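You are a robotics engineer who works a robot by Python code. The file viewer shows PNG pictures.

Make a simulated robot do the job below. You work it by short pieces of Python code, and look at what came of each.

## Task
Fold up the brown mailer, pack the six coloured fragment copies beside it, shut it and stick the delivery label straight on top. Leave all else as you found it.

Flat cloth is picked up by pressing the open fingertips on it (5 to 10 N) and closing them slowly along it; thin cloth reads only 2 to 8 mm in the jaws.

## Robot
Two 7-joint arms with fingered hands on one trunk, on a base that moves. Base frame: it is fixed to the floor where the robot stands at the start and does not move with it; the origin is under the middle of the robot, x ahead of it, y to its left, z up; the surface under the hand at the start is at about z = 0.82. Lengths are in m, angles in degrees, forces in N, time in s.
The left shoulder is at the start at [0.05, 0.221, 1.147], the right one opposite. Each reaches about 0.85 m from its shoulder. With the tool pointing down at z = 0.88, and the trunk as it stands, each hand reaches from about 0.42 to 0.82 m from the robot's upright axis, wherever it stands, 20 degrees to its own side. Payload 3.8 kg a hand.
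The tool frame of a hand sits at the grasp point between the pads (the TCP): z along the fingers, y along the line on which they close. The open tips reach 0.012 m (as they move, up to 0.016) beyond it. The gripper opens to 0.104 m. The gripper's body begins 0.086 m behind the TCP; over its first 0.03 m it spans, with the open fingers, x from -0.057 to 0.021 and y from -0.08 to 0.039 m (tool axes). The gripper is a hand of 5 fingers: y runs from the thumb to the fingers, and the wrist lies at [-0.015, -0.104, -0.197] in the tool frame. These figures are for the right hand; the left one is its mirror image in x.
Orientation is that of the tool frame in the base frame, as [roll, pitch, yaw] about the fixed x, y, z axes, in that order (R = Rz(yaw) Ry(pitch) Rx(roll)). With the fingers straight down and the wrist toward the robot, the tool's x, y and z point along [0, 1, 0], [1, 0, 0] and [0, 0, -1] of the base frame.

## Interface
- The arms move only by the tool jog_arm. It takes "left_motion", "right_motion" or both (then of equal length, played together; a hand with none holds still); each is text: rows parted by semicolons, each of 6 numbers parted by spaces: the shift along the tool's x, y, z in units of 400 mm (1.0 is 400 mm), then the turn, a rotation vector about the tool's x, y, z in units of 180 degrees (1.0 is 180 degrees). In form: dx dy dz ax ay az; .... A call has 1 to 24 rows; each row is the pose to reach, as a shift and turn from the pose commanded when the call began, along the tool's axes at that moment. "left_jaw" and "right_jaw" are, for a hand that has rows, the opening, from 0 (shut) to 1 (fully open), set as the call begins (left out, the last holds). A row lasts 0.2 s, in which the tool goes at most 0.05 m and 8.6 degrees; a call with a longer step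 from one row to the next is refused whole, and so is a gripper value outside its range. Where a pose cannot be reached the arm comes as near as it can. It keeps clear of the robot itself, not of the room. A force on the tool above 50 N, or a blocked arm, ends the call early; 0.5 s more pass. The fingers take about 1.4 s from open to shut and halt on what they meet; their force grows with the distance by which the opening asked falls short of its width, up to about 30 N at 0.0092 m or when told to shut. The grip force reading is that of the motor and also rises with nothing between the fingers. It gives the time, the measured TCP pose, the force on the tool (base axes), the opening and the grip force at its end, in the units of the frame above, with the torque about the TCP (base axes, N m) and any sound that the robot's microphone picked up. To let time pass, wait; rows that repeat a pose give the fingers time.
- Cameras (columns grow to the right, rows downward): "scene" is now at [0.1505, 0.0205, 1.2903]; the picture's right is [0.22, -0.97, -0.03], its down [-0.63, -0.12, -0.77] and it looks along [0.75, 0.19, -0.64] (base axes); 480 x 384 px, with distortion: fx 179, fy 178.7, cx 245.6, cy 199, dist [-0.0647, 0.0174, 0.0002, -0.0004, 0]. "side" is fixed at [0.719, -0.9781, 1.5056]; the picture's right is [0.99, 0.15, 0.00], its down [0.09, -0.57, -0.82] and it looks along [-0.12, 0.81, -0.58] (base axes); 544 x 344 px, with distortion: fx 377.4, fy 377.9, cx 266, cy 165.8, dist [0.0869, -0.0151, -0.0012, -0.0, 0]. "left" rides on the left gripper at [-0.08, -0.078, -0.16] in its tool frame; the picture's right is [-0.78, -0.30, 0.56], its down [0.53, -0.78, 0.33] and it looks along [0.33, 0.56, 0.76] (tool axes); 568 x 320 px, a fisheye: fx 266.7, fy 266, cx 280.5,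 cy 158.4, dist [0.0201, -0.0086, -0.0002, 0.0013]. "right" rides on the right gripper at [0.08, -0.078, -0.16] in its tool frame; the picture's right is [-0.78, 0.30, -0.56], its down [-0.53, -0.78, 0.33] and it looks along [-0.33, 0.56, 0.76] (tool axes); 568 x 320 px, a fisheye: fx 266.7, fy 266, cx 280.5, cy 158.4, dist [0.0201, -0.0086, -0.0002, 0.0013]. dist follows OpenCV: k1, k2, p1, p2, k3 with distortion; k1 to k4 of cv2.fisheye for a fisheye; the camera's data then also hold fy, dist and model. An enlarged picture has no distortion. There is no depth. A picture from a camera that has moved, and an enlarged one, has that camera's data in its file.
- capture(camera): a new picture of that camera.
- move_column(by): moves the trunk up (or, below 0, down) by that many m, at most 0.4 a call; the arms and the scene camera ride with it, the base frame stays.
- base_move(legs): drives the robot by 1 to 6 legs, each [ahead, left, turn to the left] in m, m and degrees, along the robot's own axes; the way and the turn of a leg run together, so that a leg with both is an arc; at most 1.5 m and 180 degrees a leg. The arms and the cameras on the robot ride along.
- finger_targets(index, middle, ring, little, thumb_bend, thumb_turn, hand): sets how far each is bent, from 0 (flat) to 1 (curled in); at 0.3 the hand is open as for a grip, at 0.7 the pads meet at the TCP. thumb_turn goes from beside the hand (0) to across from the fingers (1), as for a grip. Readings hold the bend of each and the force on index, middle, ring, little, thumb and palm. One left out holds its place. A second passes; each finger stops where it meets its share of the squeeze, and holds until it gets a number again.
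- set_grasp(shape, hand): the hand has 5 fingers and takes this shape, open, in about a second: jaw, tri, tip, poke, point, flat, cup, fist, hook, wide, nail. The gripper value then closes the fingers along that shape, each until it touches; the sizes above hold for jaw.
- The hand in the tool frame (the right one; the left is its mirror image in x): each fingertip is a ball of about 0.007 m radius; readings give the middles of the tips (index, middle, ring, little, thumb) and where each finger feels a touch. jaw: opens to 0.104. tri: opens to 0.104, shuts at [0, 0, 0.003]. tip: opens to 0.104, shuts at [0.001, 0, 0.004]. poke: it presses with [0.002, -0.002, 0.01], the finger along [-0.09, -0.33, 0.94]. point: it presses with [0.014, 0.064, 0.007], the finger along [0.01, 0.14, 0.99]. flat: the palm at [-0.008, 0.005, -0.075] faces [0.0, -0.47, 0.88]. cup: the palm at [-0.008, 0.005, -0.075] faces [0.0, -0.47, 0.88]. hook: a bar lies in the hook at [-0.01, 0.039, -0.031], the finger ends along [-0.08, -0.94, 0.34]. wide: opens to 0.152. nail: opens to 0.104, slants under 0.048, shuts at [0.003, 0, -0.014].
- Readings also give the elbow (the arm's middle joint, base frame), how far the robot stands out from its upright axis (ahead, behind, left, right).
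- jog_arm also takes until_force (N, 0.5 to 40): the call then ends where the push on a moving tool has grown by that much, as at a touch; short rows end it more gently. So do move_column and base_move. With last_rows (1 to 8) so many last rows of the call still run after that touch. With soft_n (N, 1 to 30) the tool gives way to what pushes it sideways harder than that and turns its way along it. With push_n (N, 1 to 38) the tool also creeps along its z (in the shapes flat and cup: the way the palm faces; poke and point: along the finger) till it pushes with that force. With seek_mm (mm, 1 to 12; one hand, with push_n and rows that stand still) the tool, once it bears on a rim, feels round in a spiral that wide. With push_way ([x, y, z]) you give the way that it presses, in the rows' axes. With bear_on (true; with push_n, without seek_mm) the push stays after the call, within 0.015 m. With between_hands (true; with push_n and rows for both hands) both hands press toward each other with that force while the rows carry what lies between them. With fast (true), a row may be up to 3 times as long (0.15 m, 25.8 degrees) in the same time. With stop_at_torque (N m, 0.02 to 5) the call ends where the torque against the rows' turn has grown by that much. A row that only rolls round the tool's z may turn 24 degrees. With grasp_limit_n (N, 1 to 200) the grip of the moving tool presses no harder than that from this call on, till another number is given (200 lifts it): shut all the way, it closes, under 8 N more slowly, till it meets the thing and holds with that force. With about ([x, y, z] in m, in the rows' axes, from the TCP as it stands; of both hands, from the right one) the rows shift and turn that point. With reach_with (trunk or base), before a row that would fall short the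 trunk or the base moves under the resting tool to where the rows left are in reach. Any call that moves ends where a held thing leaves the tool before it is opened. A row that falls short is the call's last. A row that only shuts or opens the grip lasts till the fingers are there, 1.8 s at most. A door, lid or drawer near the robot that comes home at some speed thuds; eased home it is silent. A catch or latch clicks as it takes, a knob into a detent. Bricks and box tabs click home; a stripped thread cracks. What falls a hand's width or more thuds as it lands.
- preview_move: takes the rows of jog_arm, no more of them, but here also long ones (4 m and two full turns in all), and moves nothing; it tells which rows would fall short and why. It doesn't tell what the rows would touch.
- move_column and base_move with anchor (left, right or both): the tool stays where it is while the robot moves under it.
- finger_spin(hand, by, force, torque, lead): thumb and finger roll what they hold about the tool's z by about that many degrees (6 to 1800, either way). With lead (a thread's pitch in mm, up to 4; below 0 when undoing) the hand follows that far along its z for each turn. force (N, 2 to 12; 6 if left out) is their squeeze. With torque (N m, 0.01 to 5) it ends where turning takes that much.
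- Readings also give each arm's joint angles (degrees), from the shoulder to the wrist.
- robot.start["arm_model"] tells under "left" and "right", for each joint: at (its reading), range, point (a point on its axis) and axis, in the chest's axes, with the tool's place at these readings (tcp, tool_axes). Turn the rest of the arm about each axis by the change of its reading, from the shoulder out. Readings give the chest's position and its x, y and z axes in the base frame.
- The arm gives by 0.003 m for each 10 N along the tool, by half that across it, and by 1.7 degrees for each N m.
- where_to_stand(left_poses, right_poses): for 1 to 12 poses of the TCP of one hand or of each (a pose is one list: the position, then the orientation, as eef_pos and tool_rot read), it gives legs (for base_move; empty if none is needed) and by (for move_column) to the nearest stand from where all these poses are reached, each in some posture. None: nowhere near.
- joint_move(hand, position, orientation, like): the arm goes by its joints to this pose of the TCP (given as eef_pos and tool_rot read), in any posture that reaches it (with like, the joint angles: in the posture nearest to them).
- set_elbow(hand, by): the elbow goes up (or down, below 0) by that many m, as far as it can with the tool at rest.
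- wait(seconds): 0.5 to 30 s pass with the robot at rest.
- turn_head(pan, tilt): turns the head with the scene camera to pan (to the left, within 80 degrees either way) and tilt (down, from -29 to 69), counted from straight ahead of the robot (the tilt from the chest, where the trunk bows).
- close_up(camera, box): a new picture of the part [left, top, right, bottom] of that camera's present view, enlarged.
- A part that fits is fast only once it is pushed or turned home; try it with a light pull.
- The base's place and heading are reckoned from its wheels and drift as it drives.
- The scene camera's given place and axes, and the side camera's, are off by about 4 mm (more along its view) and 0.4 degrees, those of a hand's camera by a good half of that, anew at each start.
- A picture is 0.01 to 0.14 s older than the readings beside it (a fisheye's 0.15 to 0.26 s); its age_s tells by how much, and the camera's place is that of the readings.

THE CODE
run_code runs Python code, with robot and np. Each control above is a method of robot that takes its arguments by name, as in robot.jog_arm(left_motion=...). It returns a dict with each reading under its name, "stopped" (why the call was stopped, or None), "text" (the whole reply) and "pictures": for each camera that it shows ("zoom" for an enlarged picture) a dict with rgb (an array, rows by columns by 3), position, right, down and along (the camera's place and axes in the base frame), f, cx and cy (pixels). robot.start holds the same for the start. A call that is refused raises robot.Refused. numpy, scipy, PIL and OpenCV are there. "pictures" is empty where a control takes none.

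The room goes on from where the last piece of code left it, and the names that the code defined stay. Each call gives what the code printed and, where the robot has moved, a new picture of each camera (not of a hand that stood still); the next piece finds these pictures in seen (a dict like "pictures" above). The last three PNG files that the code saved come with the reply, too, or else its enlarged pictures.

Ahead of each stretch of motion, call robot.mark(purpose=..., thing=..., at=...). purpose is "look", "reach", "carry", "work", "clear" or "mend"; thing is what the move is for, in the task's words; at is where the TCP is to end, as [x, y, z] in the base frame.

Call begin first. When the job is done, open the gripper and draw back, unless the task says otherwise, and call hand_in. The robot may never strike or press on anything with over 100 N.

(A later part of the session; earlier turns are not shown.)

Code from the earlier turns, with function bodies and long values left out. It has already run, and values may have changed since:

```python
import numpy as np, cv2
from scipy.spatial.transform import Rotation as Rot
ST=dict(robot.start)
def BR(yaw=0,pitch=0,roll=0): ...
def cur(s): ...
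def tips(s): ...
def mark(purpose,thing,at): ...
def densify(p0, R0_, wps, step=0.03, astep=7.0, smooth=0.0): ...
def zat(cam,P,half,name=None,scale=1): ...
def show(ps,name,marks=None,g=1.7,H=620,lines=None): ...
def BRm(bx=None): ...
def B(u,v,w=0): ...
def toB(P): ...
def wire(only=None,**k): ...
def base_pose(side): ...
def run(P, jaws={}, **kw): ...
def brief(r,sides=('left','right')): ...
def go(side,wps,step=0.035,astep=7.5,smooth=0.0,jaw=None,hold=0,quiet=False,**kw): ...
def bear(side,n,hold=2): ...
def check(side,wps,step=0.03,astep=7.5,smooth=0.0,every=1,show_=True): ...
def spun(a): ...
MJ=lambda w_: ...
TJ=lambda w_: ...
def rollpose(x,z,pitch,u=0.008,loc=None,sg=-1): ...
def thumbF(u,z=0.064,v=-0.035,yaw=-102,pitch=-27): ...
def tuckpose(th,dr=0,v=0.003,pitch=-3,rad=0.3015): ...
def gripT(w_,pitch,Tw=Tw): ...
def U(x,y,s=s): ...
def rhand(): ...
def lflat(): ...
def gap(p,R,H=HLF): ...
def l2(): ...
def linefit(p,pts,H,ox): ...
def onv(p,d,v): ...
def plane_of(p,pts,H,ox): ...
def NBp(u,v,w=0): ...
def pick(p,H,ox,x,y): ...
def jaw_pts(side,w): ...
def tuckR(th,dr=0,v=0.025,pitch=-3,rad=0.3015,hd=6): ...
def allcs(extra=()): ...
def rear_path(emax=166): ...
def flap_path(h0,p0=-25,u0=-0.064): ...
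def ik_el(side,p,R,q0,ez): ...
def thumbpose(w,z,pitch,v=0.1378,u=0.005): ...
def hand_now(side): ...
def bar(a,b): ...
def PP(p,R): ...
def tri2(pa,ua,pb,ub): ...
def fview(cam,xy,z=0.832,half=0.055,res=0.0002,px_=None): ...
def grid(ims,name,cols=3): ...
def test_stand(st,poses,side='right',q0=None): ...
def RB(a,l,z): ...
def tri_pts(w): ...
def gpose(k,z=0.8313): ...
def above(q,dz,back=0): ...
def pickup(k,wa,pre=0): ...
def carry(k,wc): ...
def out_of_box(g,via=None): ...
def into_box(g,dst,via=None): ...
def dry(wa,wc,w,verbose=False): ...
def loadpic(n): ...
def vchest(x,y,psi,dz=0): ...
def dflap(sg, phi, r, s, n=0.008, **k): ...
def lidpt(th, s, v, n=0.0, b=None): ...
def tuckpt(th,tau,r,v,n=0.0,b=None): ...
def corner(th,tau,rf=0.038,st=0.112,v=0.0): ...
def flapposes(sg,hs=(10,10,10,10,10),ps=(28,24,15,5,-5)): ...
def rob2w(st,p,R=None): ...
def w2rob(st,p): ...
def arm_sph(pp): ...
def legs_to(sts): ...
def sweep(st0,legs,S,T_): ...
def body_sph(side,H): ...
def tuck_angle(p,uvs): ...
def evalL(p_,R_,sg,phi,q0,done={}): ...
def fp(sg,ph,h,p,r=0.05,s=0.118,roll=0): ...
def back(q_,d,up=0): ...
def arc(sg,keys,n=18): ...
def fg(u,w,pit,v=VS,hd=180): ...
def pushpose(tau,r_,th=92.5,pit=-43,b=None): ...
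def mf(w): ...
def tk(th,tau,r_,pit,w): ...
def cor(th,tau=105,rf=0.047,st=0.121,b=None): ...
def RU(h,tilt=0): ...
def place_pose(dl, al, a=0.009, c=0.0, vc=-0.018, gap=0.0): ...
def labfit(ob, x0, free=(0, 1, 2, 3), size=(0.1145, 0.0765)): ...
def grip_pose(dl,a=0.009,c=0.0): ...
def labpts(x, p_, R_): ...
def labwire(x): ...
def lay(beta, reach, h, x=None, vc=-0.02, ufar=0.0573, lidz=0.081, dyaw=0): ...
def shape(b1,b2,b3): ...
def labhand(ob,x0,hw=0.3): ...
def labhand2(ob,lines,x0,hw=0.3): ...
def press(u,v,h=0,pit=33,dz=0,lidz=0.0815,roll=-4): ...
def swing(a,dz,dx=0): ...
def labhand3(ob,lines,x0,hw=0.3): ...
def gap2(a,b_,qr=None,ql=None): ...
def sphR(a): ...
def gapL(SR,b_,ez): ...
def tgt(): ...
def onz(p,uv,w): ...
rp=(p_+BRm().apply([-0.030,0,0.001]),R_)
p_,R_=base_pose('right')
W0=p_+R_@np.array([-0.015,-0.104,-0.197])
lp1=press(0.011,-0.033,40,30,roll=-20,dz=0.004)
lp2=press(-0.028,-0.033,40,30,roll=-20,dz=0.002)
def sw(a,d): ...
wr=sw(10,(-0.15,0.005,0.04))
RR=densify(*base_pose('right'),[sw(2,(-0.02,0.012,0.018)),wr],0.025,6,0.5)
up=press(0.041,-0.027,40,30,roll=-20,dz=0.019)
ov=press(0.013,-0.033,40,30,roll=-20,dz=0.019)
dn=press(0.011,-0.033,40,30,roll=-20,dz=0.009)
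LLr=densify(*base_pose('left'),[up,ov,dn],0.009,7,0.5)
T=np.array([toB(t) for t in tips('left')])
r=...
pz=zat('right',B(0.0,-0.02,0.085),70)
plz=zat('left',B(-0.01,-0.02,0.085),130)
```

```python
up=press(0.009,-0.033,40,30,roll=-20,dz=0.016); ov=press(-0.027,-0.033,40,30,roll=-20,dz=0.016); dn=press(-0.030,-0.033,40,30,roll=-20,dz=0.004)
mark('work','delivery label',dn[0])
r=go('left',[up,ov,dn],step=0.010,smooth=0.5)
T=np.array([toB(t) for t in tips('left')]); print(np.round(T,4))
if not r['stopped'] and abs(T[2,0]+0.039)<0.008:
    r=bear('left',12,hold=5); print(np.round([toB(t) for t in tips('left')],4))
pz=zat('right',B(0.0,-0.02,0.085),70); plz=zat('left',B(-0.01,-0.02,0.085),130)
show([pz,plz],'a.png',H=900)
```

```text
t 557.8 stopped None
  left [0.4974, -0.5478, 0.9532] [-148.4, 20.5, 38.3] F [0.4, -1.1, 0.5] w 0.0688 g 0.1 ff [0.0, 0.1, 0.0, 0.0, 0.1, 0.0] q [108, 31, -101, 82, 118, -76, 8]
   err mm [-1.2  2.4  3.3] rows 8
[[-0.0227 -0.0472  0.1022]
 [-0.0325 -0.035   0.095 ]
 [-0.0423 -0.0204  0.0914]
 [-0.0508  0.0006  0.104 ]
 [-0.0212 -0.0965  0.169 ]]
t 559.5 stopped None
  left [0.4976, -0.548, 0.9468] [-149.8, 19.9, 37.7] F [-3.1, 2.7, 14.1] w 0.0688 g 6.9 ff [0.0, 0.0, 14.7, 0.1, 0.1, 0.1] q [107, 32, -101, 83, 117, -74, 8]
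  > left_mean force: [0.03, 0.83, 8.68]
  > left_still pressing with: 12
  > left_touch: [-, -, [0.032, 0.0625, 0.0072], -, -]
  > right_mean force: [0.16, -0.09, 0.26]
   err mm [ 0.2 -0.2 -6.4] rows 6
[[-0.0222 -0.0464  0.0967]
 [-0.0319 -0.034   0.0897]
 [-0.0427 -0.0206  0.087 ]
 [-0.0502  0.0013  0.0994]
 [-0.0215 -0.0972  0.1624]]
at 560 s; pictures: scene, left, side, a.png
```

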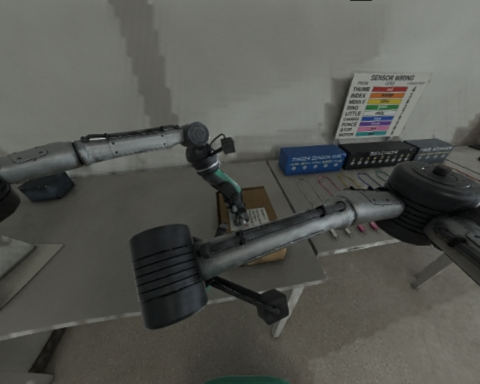

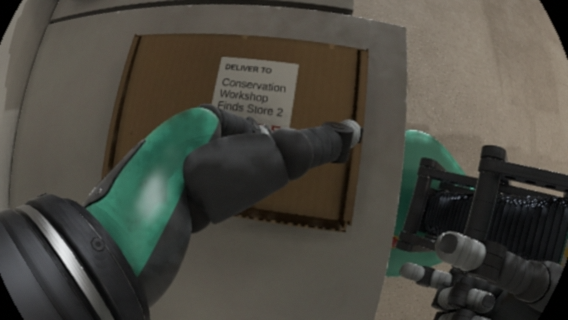

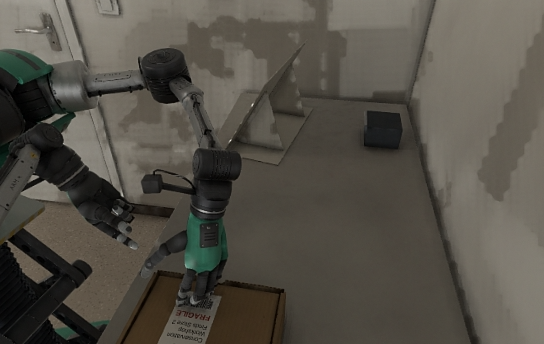

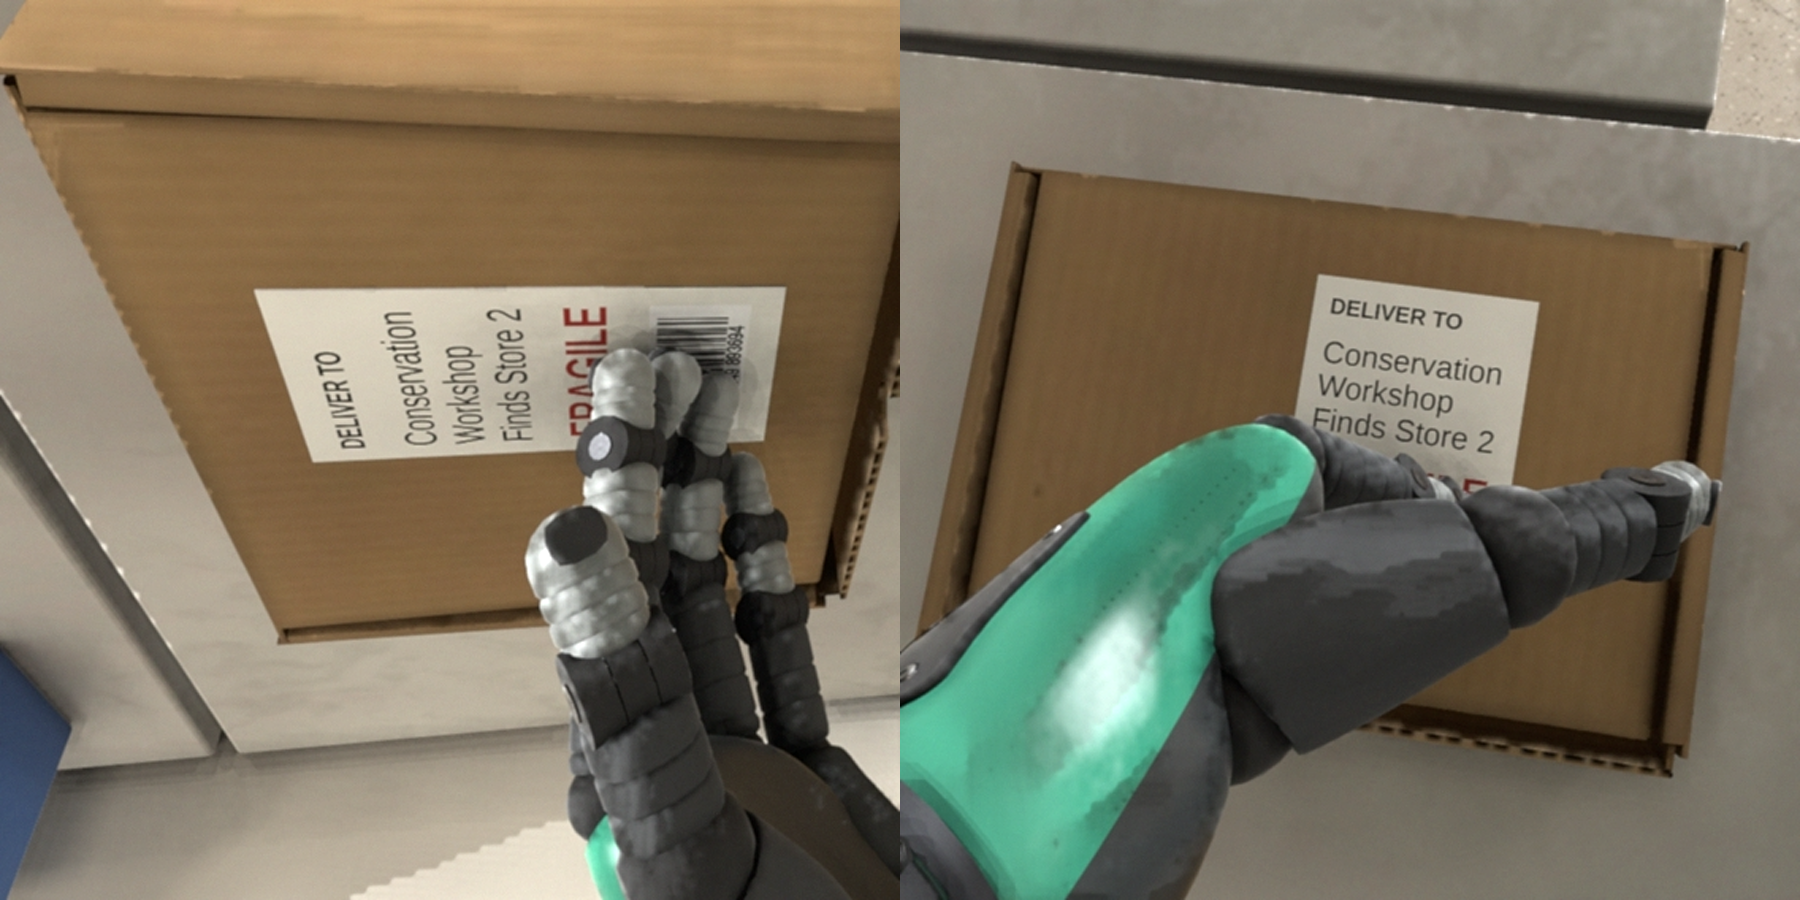

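```python
pl_,Rl_=cur('left'); p_,R_=cur('right'); W0=p_+R_@np.array([-0.015,-0.104,-0.197])
Rl_=press(0,0,40,30,roll=-20)[1]
WL=[(pl_+[0,0.002,0.035],Rl_),(pl_+[0.0,0.17,0.11],BR(60,30,-12))]
for a,d in [(25,(-0.01,-0.04,0.05)),(35,(-0.02,-0.06,0.05)),(20,(-0.02,0.0,0.04))]:
    wr=sw(a,d); RR=densify(*base_pose('right'),[wr],0.02,5); LLr=densify(*base_pose('left'),WL,0.03,6,0.6)
    print(np.round(wr[0],3),len(RR),len(LLr),[gap2(RR[min(i,len(RR)-1)],LLr[min(i,len(LLr)-1)])[0] for i in range(max(len(RR),len(LLr)))])
    o=check('right',[wr])
o=check('left',WL); print(np.round(o[-1][0]),np.round(o[-1][3],3))
import os; print(sorted(os.listdir('.'))[:80])
show([pz],'a.png',H=200)
```

```text
[ 0.39  -0.496  1.031] 5 8 [0.072, 0.071, 0.065, 0.06, 0.06, 0.066, 0.079, 0.097]
right 4 rows; max err 0.0 0.0 qmin [ 96.  12. -85. 127.  57. -98. -74.] qmax [ 97.  18. -79. 132.  64. -91. -55.]
  preview: every row is in reach | right fingertips at the last pose, as now bent (base frame): [[0.378, -0.483, 0.989], [0.351, -0.492, 1.057], [0.346, -0.479, 1.067], [0.34, -0.469, 1.074], [0.415, -0.51, 1.075]]
[ 0.373 -0.492  1.031] 7 8 [0.074, 0.075, 0.07, 0.068, 0.071, 0.079, 0.091, 0.107]
right 5 rows; max err 0.0 0.0 qmin [ 95.  13. -86. 128.  57. -98. -83.] qmax [ 96.  22. -77. 136.  66. -86. -55.]
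  preview: every row is in reach | right fingertips at the last pose, as now bent (base frame): [[0.358, -0.482, 0.989], [0.334, -0.496, 1.057], [0.326, -0.483, 1.067], [0.319, -0.474, 1.074], [0.4, -0.502, 1.075]]
[ 0.382 -0.468  1.021] 4 8 [0.079, 0.084, 0.082, 0.081, 0.075, 0.074, 0.081, 0.094]
right 3 rows; max err 0.0 0.0 qmin [ 96.   9. -85. 126.  57. -99. -65.] qmax [ 97.  10. -81. 127.  61. -95. -55.]
  preview: every row is in reach | right fingertips at the last pose, as now bent (base frame): [[0.371, -0.454, 0.979], [0.344, -0.461, 1.047], [0.339, -0.447, 1.057], [0.334, -0.437, 1.064], [0.405, -0.484, 1.065]]
left 8 rows; max err 0.0 0.0 qmin [ 108.   32. -101.   83.  113.  -88.    8.] qmax [ 124.   60. -100.  100.  119.  -76.   21.]
  preview: every row is in reach | left fingertips at the last pose, as now bent (base frame): [[0.533, -0.415, 1.03], [0.542, -0.401, 1.026], [0.551, -0.387, 1.025], [0.569, -0.375, 1.04], [0.481, -0.439, 1.091]]
[ 124.   60. -101.  100.  113.  -88.   21.] [[ 0.099 -0.362  1.147]
 [ 0.113 -0.294  1.147]
 [ 0.168 -0.228  1.165]
 [ 0.316 -0.093  1.215]
 [ 0.402 -0.157  1.238]
 [ 0.537 -0.331  1.272]
 [ 0.537 -0.344  1.218]]
['.link', '.mark', '.new', '.shown', 'a.png', 'b.png', 'c.png', 'd.png', 'm.png', 'now.json', 'pics', 'printed.txt', 'z.png']
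at 560 s; pictures: scene, side, a.png
```

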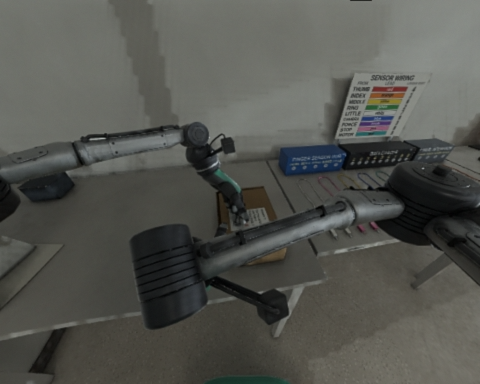

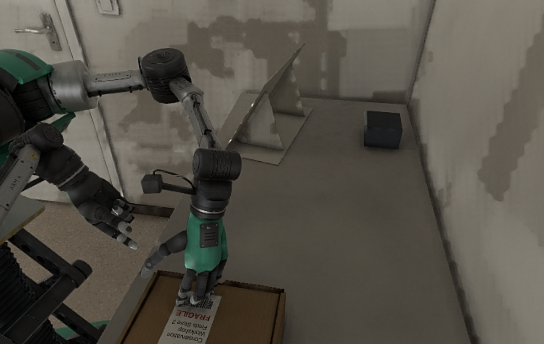

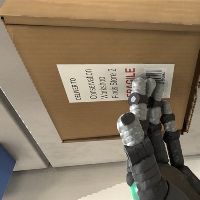

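```python
print({k:v for k,v in ST.items() if 'shape' in k or 'grasp' in k or 'bend' in k})
wr=sw(20,(-0.02,0.0,0.04)); RR=densify(*base_pose('right'),[wr],0.014,3.5); LLr=densify(*base_pose('left'),WL,0.028,6,0.6)
mark('clear','delivery label',WL[-1][0])
r=run({'left':LLr,'right':RR},{'right':1.0}); brief(r)
pz=zat('right',B(0.0,-0.0,0.06),100); plz=zat('left',B(0.0,0.0,0.08),85); pd=zat('side',B(-0.02,0,0.08),90); ps=zat('scene',B(0,0,0.08),45)
show([pz,plz],'a.png',H=900); show([pd,ps],'b.png',H=640)
```

```text
{'left_grasp_force': 6.9, 'left_shape': 'fingers', 'left_bend': [0.3, 0.3, 0.31, 0.3, 0.84, 0.21], 'right_grasp_force': 0.1, 'right_shape': 'tip', 'right_bend': [0.38, 0.93, 0.95, 0.96, 0.38, 0.99]}
t 561.8 stopped None
  left [0.4987, -0.3817, 1.0609] [-148.7, 12.2, 58.1] F [0.4, -0.3, 0.7] w 0.0688 g 0.0 ff [0.0, 0.1, 0.1, 0.1, 0.1, 0.1] q [125, 59, -102, 100, 115, -89, 22]
  right [0.385, -0.4692, 1.0228] [-113.4, 16.4, -97.5] F [-0.3, 0.3, 0.3] w 0.0921 g 0.0 ff [0.0, 0.0, 0.0, 0.1, 0.0, 0.0] q [98, 9, -80, 128, 62, -96, -65]
at 563 s; pictures: scene, right, left, side, a.png, b.png
```

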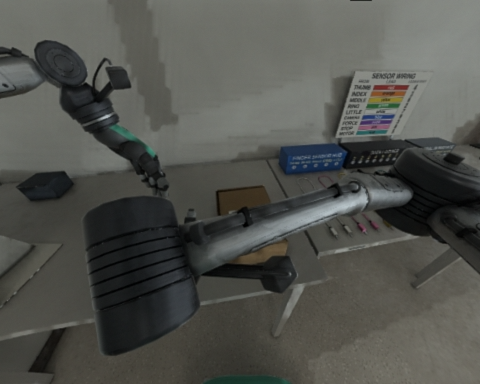

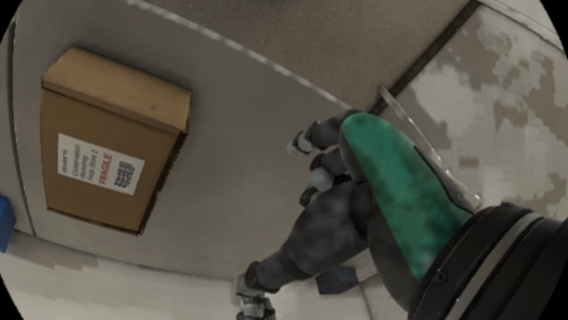

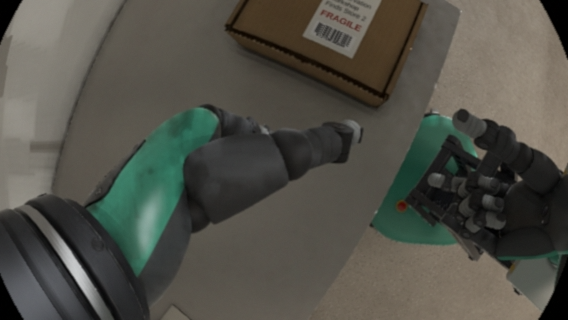

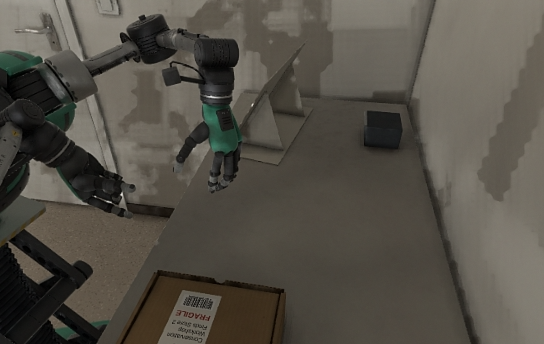

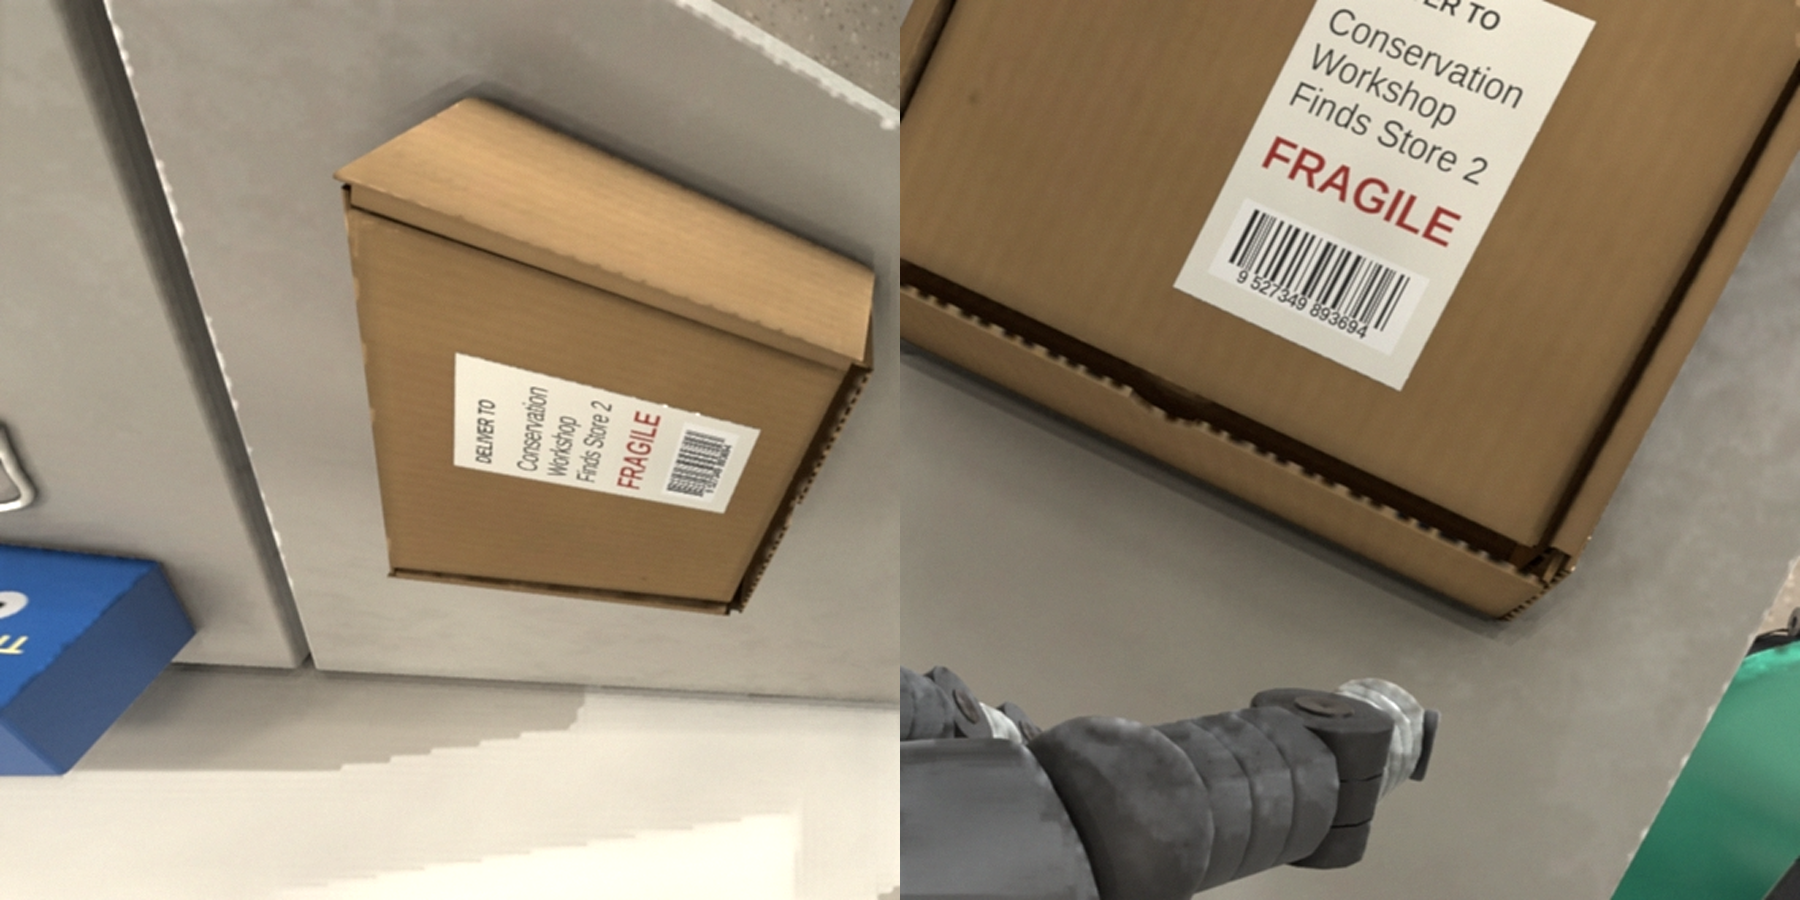

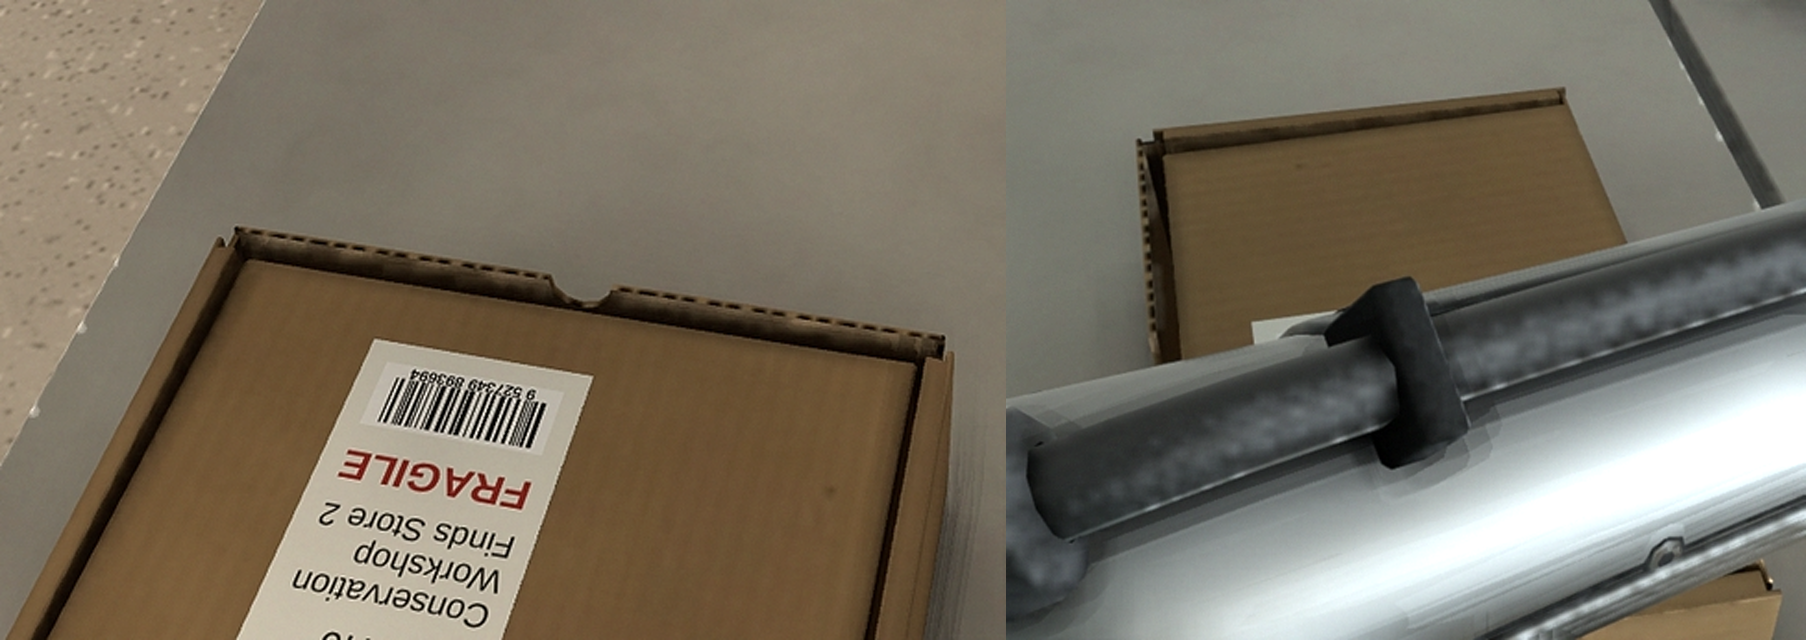

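```python
def ang(p,a,b,w): 
    A,Bq=onz(p,pick(p,900,0,*a),w),onz(p,pick(p,900,0,*b),w); return np.round(A[:2],4),np.round(Bq[:2],4),round(float(np.degrees(np.arctan2(Bq[1]-A[1],Bq[0]-A[0]))),1)
print('label R',ang(pz,(760,429),(456,353),0.081)); print('label L',ang(pz,(724,513),(454,465),0.081)); print('label far',ang(pz,(456,353),(454,465),0.082))
print('box side',ang(pz,(863,363),(335,177),0.083)); print('box back',ang(pz,(345,190),(390,572),0.083))
s0=robot.start['pictures']['side']; s1=robot.capture(camera='side')['pictures']['side']
show([s0,s1],'a.png',H=600)
c0=robot.start['pictures']['scene']; c1=robot.capture(camera='scene')['pictures']['scene']
show([c0,c1],'b.png',H=700)
```

```text
label R (array([-0.0582, -0.0594]), array([ 0.056 , -0.0571]), 1.2)
label L (array([-0.0577,  0.0172]), array([0.0573, 0.0198]), 1.3)
label far (array([ 0.0555, -0.0581]), array([0.0569, 0.0184]), 89.0)
box side (array([-0.0876, -0.124 ]), array([ 0.0833, -0.1255]), -0.5)
box back (array([ 0.0814, -0.1217]), array([0.0836, 0.1262]), 89.5)
at 566 s; pictures: a.png, b.png
```

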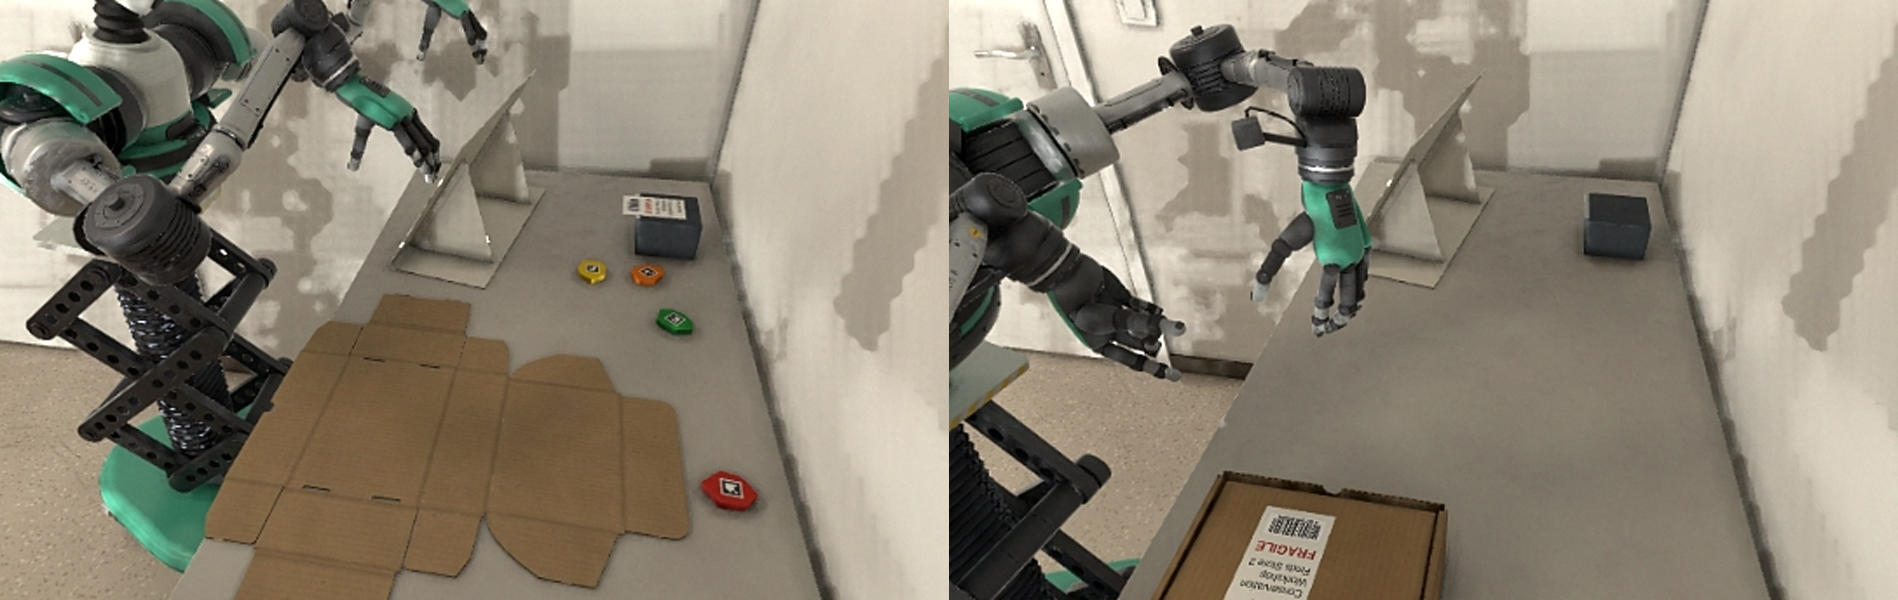

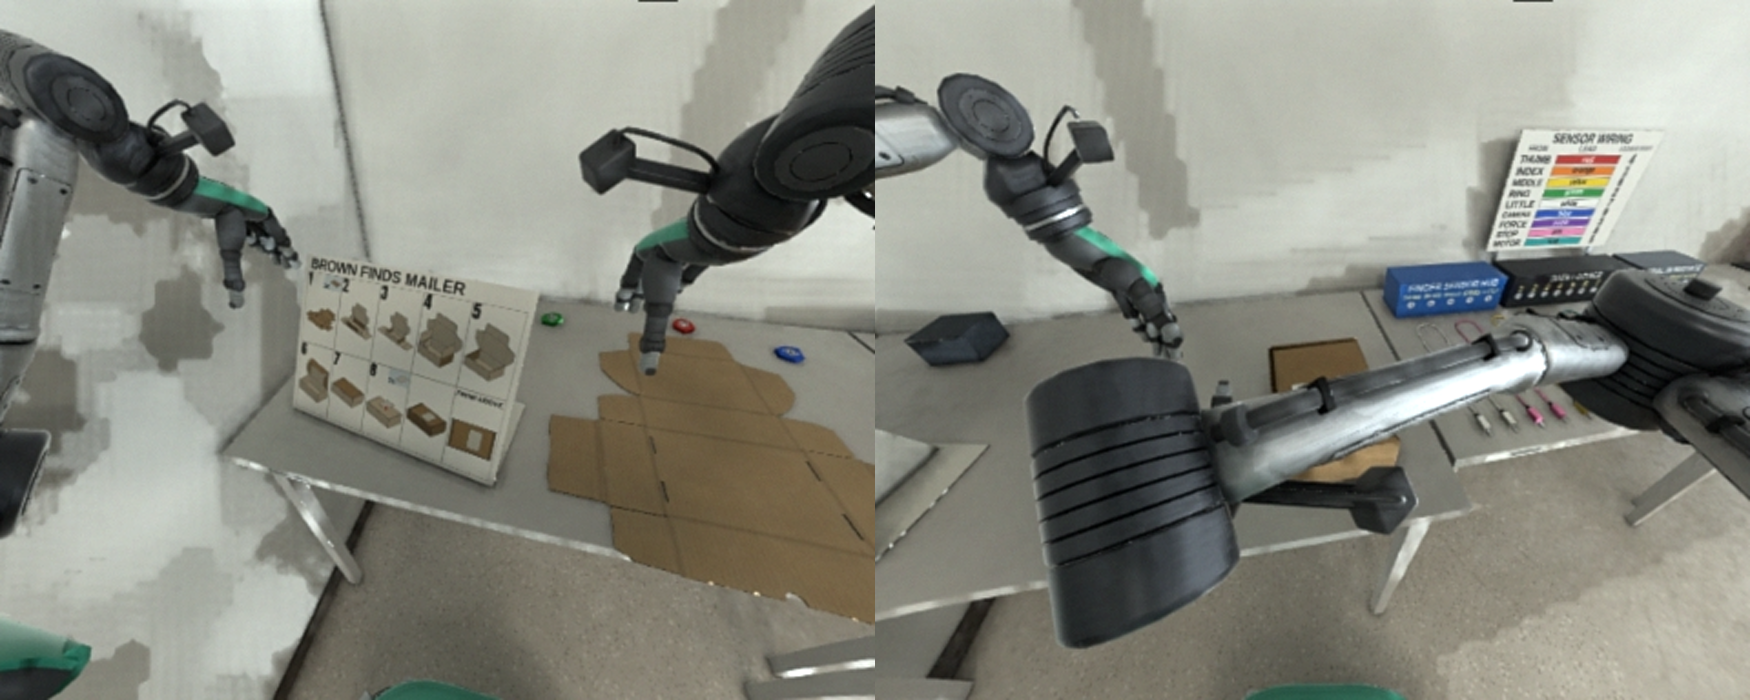

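Request:
hand_in()

```text
Handed in.
```

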